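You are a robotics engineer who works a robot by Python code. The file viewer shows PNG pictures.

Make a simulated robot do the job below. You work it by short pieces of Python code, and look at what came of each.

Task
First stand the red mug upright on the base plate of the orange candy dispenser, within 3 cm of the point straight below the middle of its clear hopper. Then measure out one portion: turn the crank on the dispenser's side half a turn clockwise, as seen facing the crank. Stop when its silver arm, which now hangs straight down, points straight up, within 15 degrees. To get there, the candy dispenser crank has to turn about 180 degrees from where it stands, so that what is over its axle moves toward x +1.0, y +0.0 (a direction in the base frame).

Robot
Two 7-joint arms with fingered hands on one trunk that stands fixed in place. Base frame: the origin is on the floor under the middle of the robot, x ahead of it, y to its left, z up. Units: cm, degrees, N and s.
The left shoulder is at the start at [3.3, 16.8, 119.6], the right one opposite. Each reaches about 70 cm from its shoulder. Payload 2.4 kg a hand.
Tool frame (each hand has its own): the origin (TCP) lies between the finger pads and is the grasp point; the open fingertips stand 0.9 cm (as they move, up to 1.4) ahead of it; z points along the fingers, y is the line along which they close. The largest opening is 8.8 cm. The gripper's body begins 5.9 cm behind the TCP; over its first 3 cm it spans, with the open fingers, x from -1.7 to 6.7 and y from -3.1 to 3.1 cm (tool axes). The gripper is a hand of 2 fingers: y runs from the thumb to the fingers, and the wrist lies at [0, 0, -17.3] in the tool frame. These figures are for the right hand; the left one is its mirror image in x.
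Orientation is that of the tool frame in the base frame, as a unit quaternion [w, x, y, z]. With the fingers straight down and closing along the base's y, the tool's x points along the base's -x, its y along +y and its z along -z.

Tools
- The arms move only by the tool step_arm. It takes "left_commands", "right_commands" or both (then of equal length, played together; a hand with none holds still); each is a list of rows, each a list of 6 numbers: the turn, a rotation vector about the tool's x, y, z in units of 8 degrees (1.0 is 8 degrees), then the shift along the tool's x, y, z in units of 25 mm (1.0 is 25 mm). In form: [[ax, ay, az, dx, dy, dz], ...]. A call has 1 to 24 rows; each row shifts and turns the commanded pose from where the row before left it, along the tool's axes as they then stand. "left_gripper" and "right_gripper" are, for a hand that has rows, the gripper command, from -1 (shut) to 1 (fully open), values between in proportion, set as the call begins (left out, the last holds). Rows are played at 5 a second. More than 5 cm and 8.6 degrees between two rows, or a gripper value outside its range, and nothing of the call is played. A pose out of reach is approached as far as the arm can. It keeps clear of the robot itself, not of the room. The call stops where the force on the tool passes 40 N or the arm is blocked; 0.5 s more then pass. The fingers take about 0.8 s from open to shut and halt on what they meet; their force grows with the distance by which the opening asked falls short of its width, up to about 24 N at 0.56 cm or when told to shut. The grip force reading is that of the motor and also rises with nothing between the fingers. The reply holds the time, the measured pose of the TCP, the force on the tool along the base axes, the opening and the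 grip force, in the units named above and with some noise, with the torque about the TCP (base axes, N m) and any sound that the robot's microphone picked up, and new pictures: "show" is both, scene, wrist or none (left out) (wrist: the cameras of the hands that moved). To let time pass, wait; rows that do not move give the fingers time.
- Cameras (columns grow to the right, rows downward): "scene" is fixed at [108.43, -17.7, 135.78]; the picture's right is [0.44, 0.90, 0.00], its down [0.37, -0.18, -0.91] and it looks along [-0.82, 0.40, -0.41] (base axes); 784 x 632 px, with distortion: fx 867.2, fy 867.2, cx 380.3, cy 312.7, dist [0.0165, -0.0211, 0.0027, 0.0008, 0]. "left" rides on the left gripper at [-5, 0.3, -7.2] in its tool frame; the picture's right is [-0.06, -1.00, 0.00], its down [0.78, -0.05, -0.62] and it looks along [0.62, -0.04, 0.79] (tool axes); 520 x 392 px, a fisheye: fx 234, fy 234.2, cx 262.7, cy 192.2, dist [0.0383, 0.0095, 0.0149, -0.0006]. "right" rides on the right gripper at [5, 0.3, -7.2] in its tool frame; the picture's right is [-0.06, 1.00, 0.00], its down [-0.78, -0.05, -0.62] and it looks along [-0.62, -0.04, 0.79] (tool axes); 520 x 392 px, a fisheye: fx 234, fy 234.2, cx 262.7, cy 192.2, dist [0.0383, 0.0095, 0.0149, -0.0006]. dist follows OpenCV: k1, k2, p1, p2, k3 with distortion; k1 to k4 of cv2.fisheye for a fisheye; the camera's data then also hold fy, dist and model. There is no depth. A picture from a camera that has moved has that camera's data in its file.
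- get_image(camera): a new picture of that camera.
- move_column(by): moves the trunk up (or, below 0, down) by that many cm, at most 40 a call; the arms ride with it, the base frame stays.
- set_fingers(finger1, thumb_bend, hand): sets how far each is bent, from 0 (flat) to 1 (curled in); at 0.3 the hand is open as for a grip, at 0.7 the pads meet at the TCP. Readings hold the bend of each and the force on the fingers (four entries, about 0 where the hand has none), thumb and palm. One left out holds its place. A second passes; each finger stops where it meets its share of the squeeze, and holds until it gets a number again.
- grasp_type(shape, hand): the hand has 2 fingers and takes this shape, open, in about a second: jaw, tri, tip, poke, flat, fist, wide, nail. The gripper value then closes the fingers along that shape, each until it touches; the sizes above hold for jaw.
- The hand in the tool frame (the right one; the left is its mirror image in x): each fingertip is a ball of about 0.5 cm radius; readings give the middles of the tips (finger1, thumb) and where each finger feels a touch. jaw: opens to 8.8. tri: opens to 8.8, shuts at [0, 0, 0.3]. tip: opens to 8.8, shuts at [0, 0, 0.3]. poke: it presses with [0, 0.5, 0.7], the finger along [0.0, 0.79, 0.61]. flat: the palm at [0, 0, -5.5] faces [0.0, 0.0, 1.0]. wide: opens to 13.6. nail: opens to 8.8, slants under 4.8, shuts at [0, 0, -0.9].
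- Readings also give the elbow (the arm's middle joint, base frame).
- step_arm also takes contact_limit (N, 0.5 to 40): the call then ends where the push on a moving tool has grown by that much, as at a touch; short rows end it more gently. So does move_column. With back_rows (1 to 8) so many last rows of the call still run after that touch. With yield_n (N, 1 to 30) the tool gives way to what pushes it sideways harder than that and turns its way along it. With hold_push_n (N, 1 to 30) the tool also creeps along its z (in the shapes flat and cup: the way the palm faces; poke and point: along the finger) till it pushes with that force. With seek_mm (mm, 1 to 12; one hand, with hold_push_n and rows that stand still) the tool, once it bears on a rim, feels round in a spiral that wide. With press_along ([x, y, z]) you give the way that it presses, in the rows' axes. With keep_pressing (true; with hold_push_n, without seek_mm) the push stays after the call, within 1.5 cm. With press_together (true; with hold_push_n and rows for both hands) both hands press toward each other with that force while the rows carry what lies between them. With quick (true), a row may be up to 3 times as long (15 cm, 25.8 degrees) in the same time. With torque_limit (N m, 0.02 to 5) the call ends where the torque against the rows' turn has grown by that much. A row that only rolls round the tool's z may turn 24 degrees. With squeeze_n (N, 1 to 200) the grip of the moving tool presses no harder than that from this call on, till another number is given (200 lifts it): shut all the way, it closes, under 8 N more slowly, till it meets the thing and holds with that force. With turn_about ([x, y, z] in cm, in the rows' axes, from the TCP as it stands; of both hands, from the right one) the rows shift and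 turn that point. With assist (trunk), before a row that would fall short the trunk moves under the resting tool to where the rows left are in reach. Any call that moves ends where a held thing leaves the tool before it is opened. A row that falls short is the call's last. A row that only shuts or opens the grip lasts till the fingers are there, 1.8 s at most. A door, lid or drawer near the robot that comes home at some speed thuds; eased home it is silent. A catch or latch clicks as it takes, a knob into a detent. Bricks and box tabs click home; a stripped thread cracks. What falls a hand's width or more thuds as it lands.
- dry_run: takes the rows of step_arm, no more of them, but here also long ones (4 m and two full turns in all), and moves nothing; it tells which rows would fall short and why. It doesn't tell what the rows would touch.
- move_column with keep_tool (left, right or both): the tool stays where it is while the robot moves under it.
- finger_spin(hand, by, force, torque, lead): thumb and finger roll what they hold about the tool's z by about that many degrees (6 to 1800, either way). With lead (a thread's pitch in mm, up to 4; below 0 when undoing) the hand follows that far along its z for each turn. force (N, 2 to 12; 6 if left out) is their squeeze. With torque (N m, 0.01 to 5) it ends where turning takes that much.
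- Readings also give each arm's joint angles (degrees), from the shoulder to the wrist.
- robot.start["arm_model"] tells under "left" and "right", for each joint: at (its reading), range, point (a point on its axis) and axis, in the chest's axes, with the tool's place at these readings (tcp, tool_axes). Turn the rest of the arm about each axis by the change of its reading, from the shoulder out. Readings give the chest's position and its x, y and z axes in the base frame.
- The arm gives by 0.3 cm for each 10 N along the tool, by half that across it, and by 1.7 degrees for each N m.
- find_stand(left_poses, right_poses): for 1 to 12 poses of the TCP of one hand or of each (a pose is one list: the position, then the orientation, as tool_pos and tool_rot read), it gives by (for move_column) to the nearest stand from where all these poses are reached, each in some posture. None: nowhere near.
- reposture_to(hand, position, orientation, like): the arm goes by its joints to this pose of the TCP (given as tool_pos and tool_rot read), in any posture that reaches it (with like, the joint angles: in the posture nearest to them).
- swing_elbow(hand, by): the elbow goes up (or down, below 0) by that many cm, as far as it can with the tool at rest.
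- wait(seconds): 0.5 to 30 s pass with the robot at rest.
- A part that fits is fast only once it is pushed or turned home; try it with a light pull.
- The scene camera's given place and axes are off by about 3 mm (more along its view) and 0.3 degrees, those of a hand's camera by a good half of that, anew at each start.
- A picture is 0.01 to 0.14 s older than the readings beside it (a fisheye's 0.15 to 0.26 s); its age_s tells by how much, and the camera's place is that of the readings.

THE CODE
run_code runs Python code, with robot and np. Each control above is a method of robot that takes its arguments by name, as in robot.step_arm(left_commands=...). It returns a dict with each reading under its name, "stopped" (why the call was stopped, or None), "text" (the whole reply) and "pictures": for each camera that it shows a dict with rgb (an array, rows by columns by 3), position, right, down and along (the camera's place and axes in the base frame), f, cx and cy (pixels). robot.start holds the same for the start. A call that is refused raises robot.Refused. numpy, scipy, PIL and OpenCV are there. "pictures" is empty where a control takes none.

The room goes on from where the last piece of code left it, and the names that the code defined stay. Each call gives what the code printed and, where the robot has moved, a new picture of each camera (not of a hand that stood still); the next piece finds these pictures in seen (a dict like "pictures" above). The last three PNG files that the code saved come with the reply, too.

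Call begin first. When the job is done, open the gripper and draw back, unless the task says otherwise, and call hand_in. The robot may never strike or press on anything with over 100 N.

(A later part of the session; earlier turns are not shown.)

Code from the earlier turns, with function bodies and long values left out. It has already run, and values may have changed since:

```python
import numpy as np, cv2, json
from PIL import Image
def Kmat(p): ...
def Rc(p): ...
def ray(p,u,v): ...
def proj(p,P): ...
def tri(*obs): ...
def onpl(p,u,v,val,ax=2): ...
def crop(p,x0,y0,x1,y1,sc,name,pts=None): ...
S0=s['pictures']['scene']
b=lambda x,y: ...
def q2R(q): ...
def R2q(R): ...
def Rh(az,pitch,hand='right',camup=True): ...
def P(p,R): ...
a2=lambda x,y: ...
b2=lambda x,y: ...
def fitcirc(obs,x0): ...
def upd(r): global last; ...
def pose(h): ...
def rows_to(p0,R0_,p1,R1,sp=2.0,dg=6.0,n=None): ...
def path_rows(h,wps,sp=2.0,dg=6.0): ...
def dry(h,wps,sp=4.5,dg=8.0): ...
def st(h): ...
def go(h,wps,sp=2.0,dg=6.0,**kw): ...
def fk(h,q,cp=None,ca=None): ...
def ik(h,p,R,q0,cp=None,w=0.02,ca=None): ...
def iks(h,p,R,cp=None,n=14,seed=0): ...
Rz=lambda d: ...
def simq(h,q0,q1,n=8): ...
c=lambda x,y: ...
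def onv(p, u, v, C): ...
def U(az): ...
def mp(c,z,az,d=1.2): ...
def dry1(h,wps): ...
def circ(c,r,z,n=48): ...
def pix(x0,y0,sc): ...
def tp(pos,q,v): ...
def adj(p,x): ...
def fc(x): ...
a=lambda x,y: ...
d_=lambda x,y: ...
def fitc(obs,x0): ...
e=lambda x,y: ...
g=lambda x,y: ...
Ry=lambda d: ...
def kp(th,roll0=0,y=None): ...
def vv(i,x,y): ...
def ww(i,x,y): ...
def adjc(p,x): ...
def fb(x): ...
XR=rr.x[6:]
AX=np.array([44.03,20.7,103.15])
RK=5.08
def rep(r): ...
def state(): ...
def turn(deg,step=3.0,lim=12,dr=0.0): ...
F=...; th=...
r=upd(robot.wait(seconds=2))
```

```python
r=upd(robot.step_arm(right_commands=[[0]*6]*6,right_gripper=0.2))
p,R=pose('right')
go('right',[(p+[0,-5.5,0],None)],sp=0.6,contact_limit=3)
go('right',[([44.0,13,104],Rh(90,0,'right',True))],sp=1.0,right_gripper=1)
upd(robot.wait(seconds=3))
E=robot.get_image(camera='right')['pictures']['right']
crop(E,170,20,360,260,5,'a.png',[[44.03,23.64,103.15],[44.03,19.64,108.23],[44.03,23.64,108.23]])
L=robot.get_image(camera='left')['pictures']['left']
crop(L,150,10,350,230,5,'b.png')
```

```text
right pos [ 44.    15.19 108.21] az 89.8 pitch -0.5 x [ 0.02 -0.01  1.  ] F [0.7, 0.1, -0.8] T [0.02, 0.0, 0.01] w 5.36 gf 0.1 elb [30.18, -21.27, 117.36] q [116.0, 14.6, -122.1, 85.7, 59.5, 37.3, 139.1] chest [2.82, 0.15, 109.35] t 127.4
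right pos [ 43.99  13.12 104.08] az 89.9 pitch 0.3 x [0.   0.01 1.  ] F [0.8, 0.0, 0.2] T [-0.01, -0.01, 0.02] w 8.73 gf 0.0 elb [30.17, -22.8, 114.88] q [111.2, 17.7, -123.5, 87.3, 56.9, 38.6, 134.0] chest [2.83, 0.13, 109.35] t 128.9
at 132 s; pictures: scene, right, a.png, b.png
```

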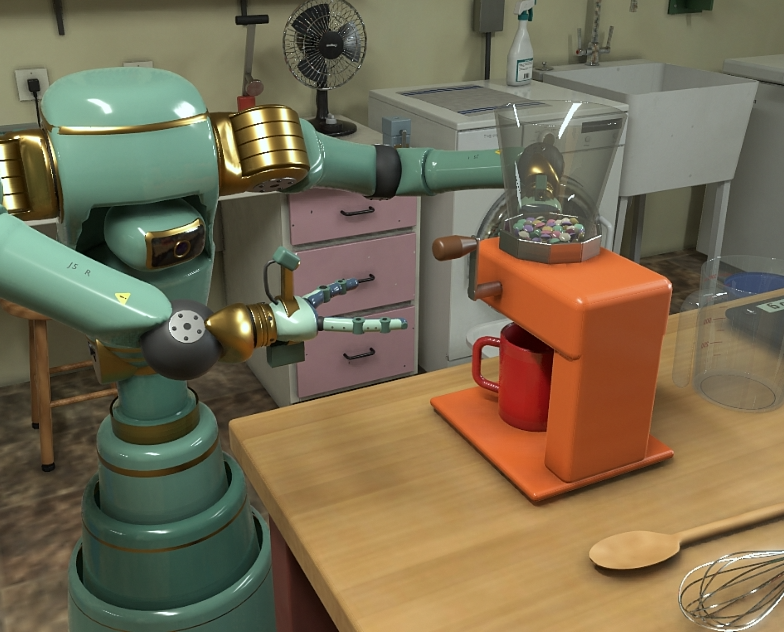

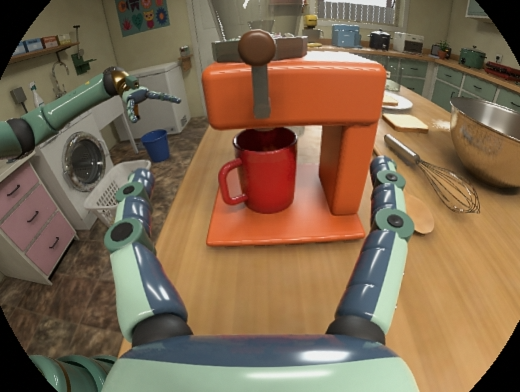

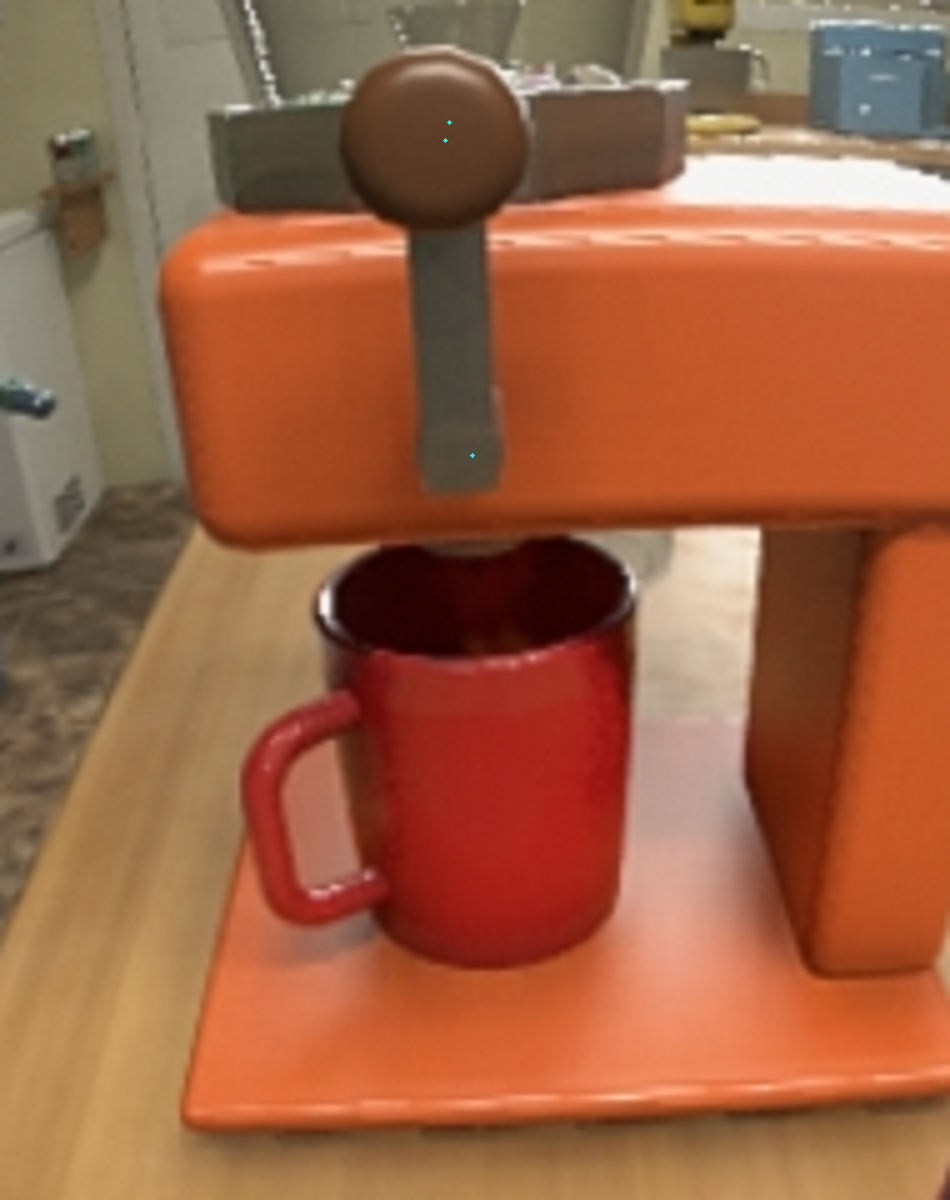

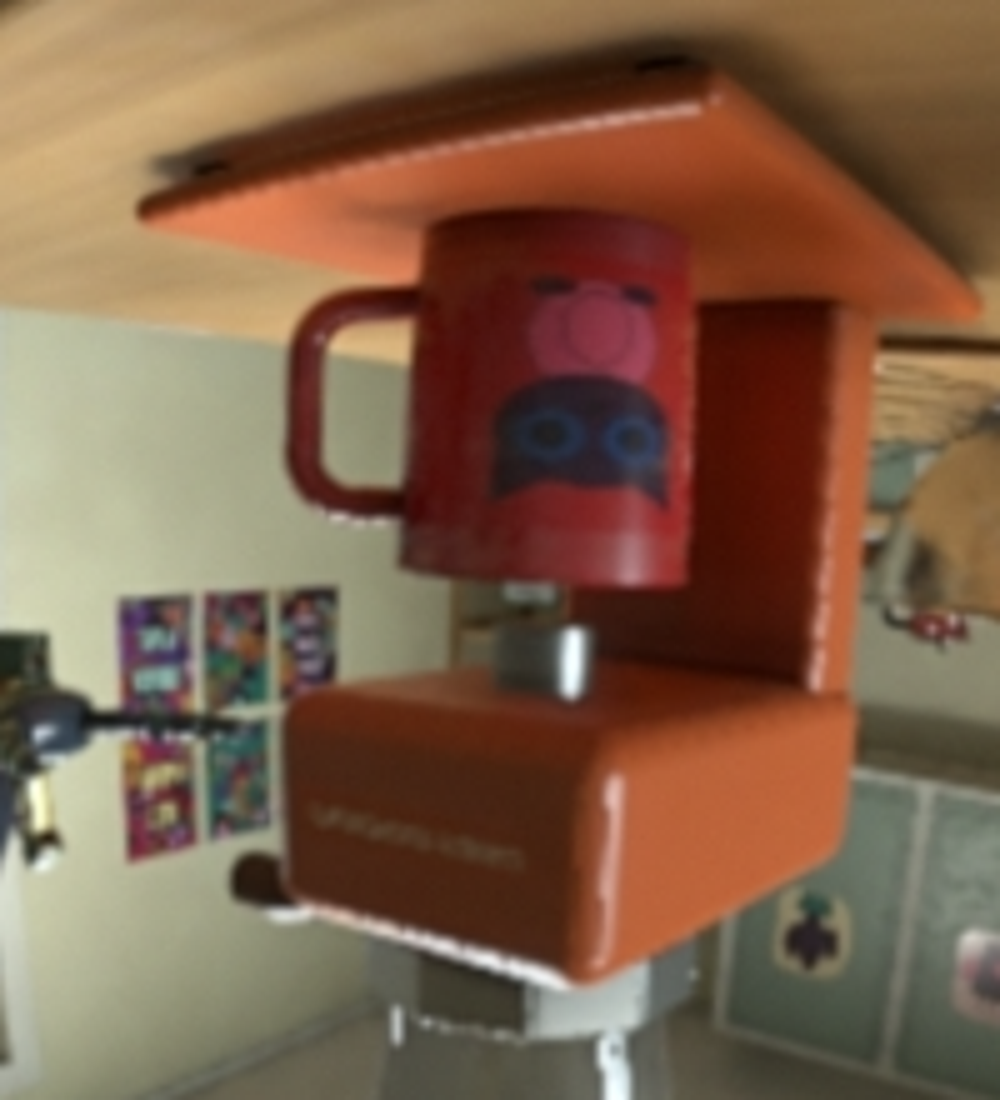

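```python
Ec=adjc(E,XR); h_=lambda x,y:(Ec,)+pix(170,20,5)(x,y)
k=onpl(*h_(435,138),20.2,1);ax=onpl(*h_(461,455),23.64,1)
print(k,ax,'deg from up',np.degrees(np.arctan2(k[0]-ax[0],k[2]-ax[2])))
print('mug rim',fitcirc([h_(315,605),h_(370,652),h_(470,665),h_(570,647),h_(637,590),h_(570,536),h_(385,548)],[44,32,96.6,4])[0], onpl(*h_(476,597),96.65))
w=[([40,13,111],Rh(80,35,'right',True)),([37.5,15,113],Rh(72,45,'right',True))]
r=dry1('right',w)
if 'every row' in r['text']:
    go('right',w,sp=1.2,dg=4); upd(robot.wait(seconds=0.5))
    E2=robot.get_image(camera='right')['pictures']['right']
    u0,v0=proj(E2,[44,32,95])[0].astype(int); crop(E2,u0-50,v0-50,u0+50,v0+50,9,'a.png')
```

```text
[ 44.06  20.2  108.25] [ 44.02  23.64 103.16] deg from up 0.42211011966891826
mug rim [ 44.42   5.91 109.14   0.  ] [43.96 32.05 96.65]
right hand would fall short: row 2 (row 2: joint 3, 7 at its end (1 is at the shoulder); short by 3.8 cm and 13.0 degrees; another posture of the arm reaches the last pose; with assist the robot looks for a place from which the rows are in reach)
right fingertips at the last pose, as now bent (base frame): [[42.4, 13.7, 112.6], [32.9, 16.7, 112.7]]
at 132 s; pictures: scene
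```

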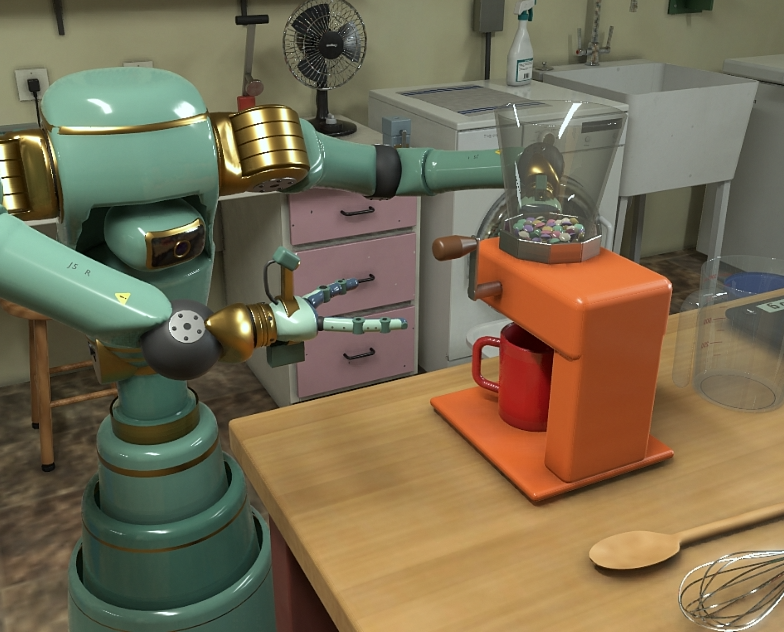

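```python
w=[([39,12,112],Rh(85,8,'right',True)),([38.5,17,117],Rh(80,12,'right',True))]
r=dry1('right',w)
if 'every row' in r['text']:
    go('right',w,sp=1.2,dg=4); upd(robot.wait(seconds=0.5))
    E2=robot.get_image(camera='right')['pictures']['right']
    u0,v0=proj(E2,[44,32,95])[0].astype(int); crop(E2,u0-50,v0-50,u0+50,min(v0+50,392),9,'a.png')
```

```text
every row is in reach
right fingertips at the last pose, as now bent (base frame): [[43.5, 16.5, 116.9], [33.7, 18.1, 116.9]]
right pos [ 38.45  17.14 116.89] az 80.2 pitch 12.1 x [0.03 0.21 0.98] F [0.2, -0.1, 0.7] T [0.0, 0.0, 0.01] w 8.73 gf 0.0 elb [24.49, -21.58, 126.54] q [139.8, 15.5, -118.3, 102.0, 68.4, 12.6, 148.9] chest [2.73, 0.26, 109.23] t 135.0
at 136 s; pictures: scene, right, a.png
```

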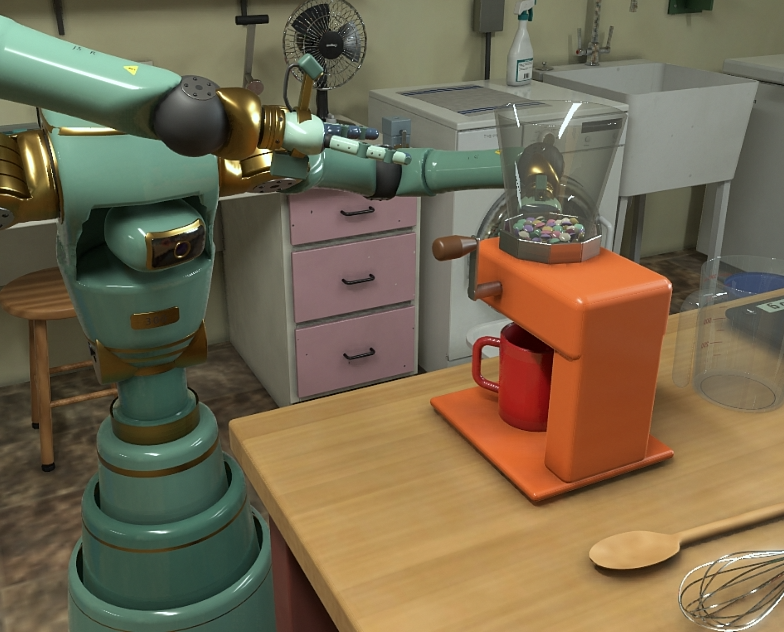

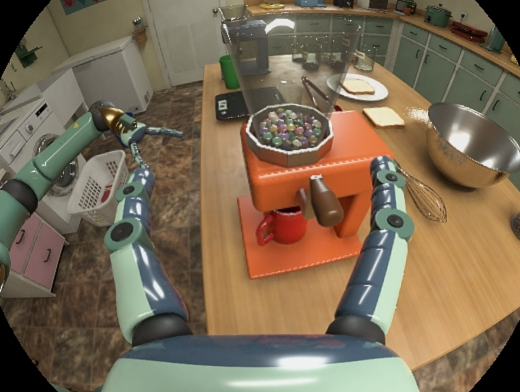

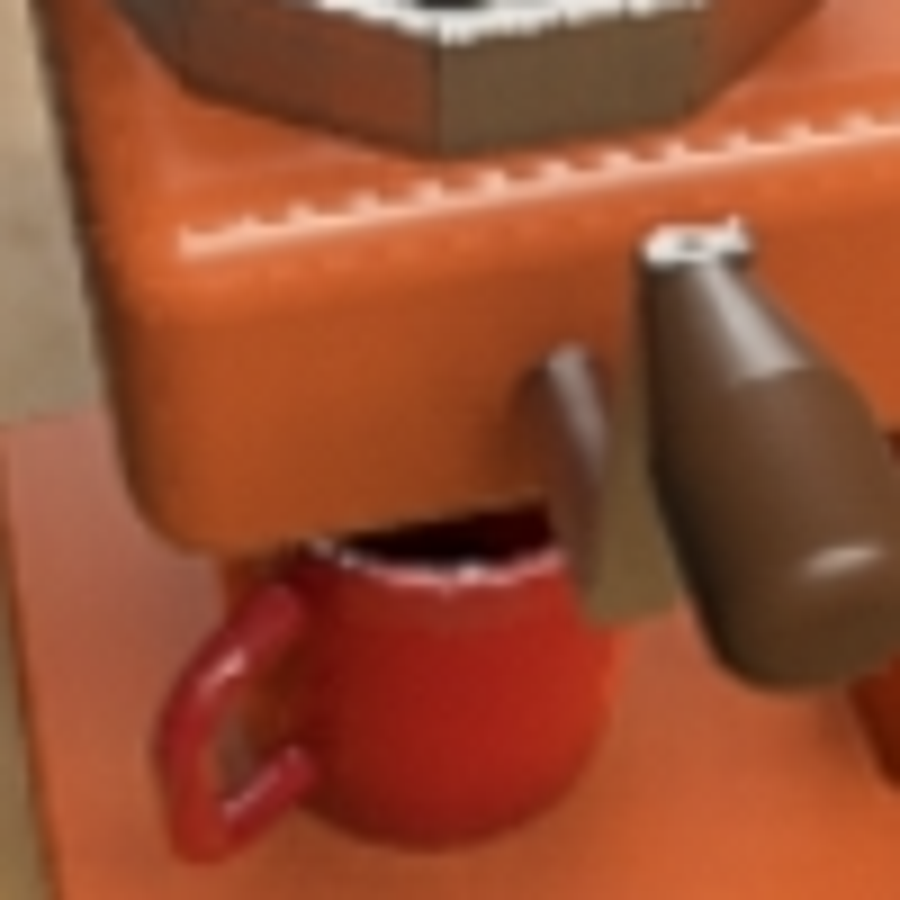

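```python
w=[([40,4,110],Rh(85,5,'right',True))]
r=dry1('right',w)
if 'every row' in r['text']: go('right',w,sp=1.5,dg=4)
upd(robot.wait(seconds=8))
S=robot.get_image(camera='scene')['pictures']['scene']
Image.fromarray(np.hstack([S0['rgb'][80:632,380:784],S['rgb'][80:632,380:784]])).resize((1616,1104),Image.BICUBIC).save('a.png')
```

```text
every row is in reach
right fingertips at the last pose, as now bent (base frame): [[45.0, 3.8, 110.0], [35.1, 4.6, 110.0]]
right pos [ 40.15   3.81 109.99] az 84.5 pitch 4.9 x [0.01 0.09 1.  ] F [-0.4, 0.9, -0.5] T [0.02, -0.01, -0.02] w 8.73 gf 0.1 elb [24.04, -31.89, 121.09] q [132.5, 37.9, -131.5, 111.5, 55.4, 32.0, 139.6] chest [2.76, 0.05, 109.08] t 138.0
at 146 s; pictures: scene, right, a.png
```

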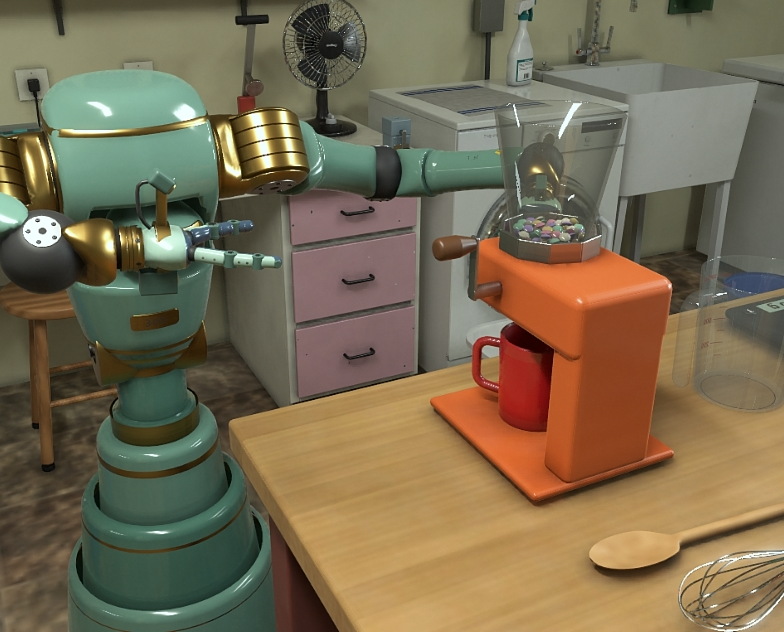

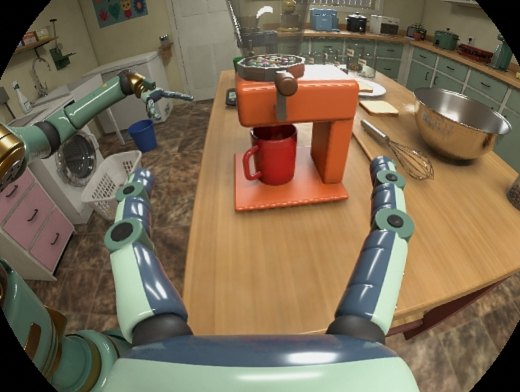

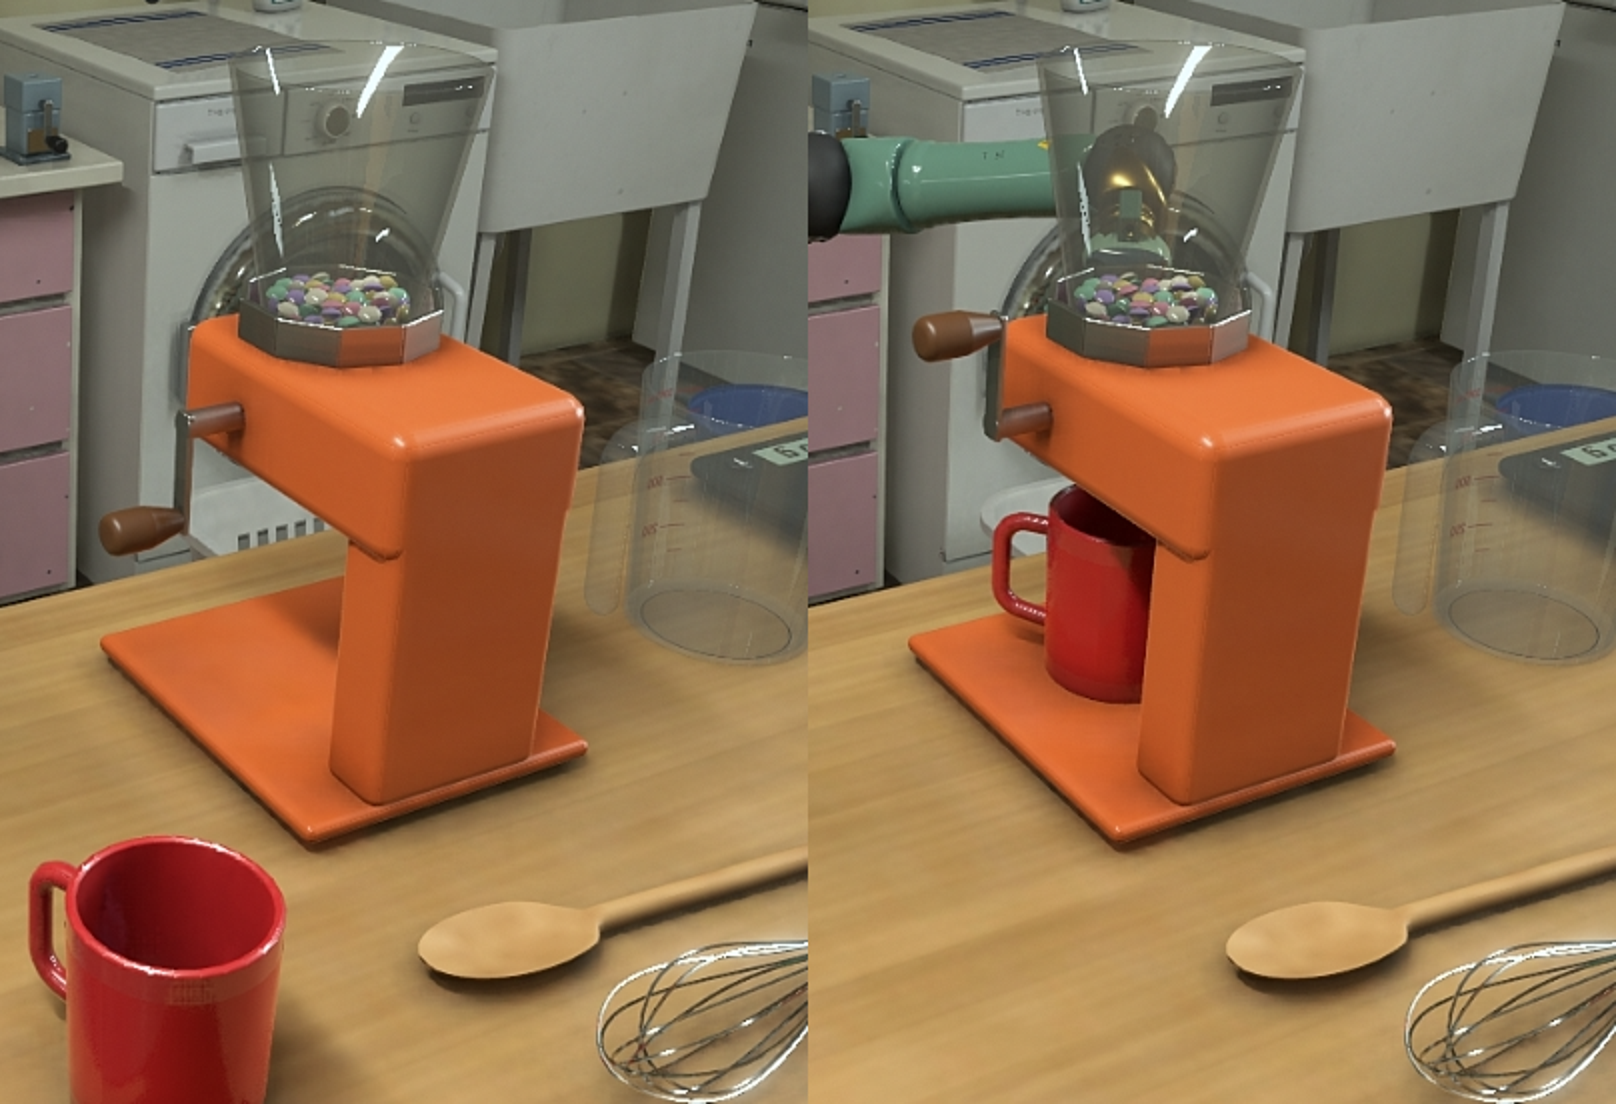

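Request:
hand_in()

```text
Handed in.
```

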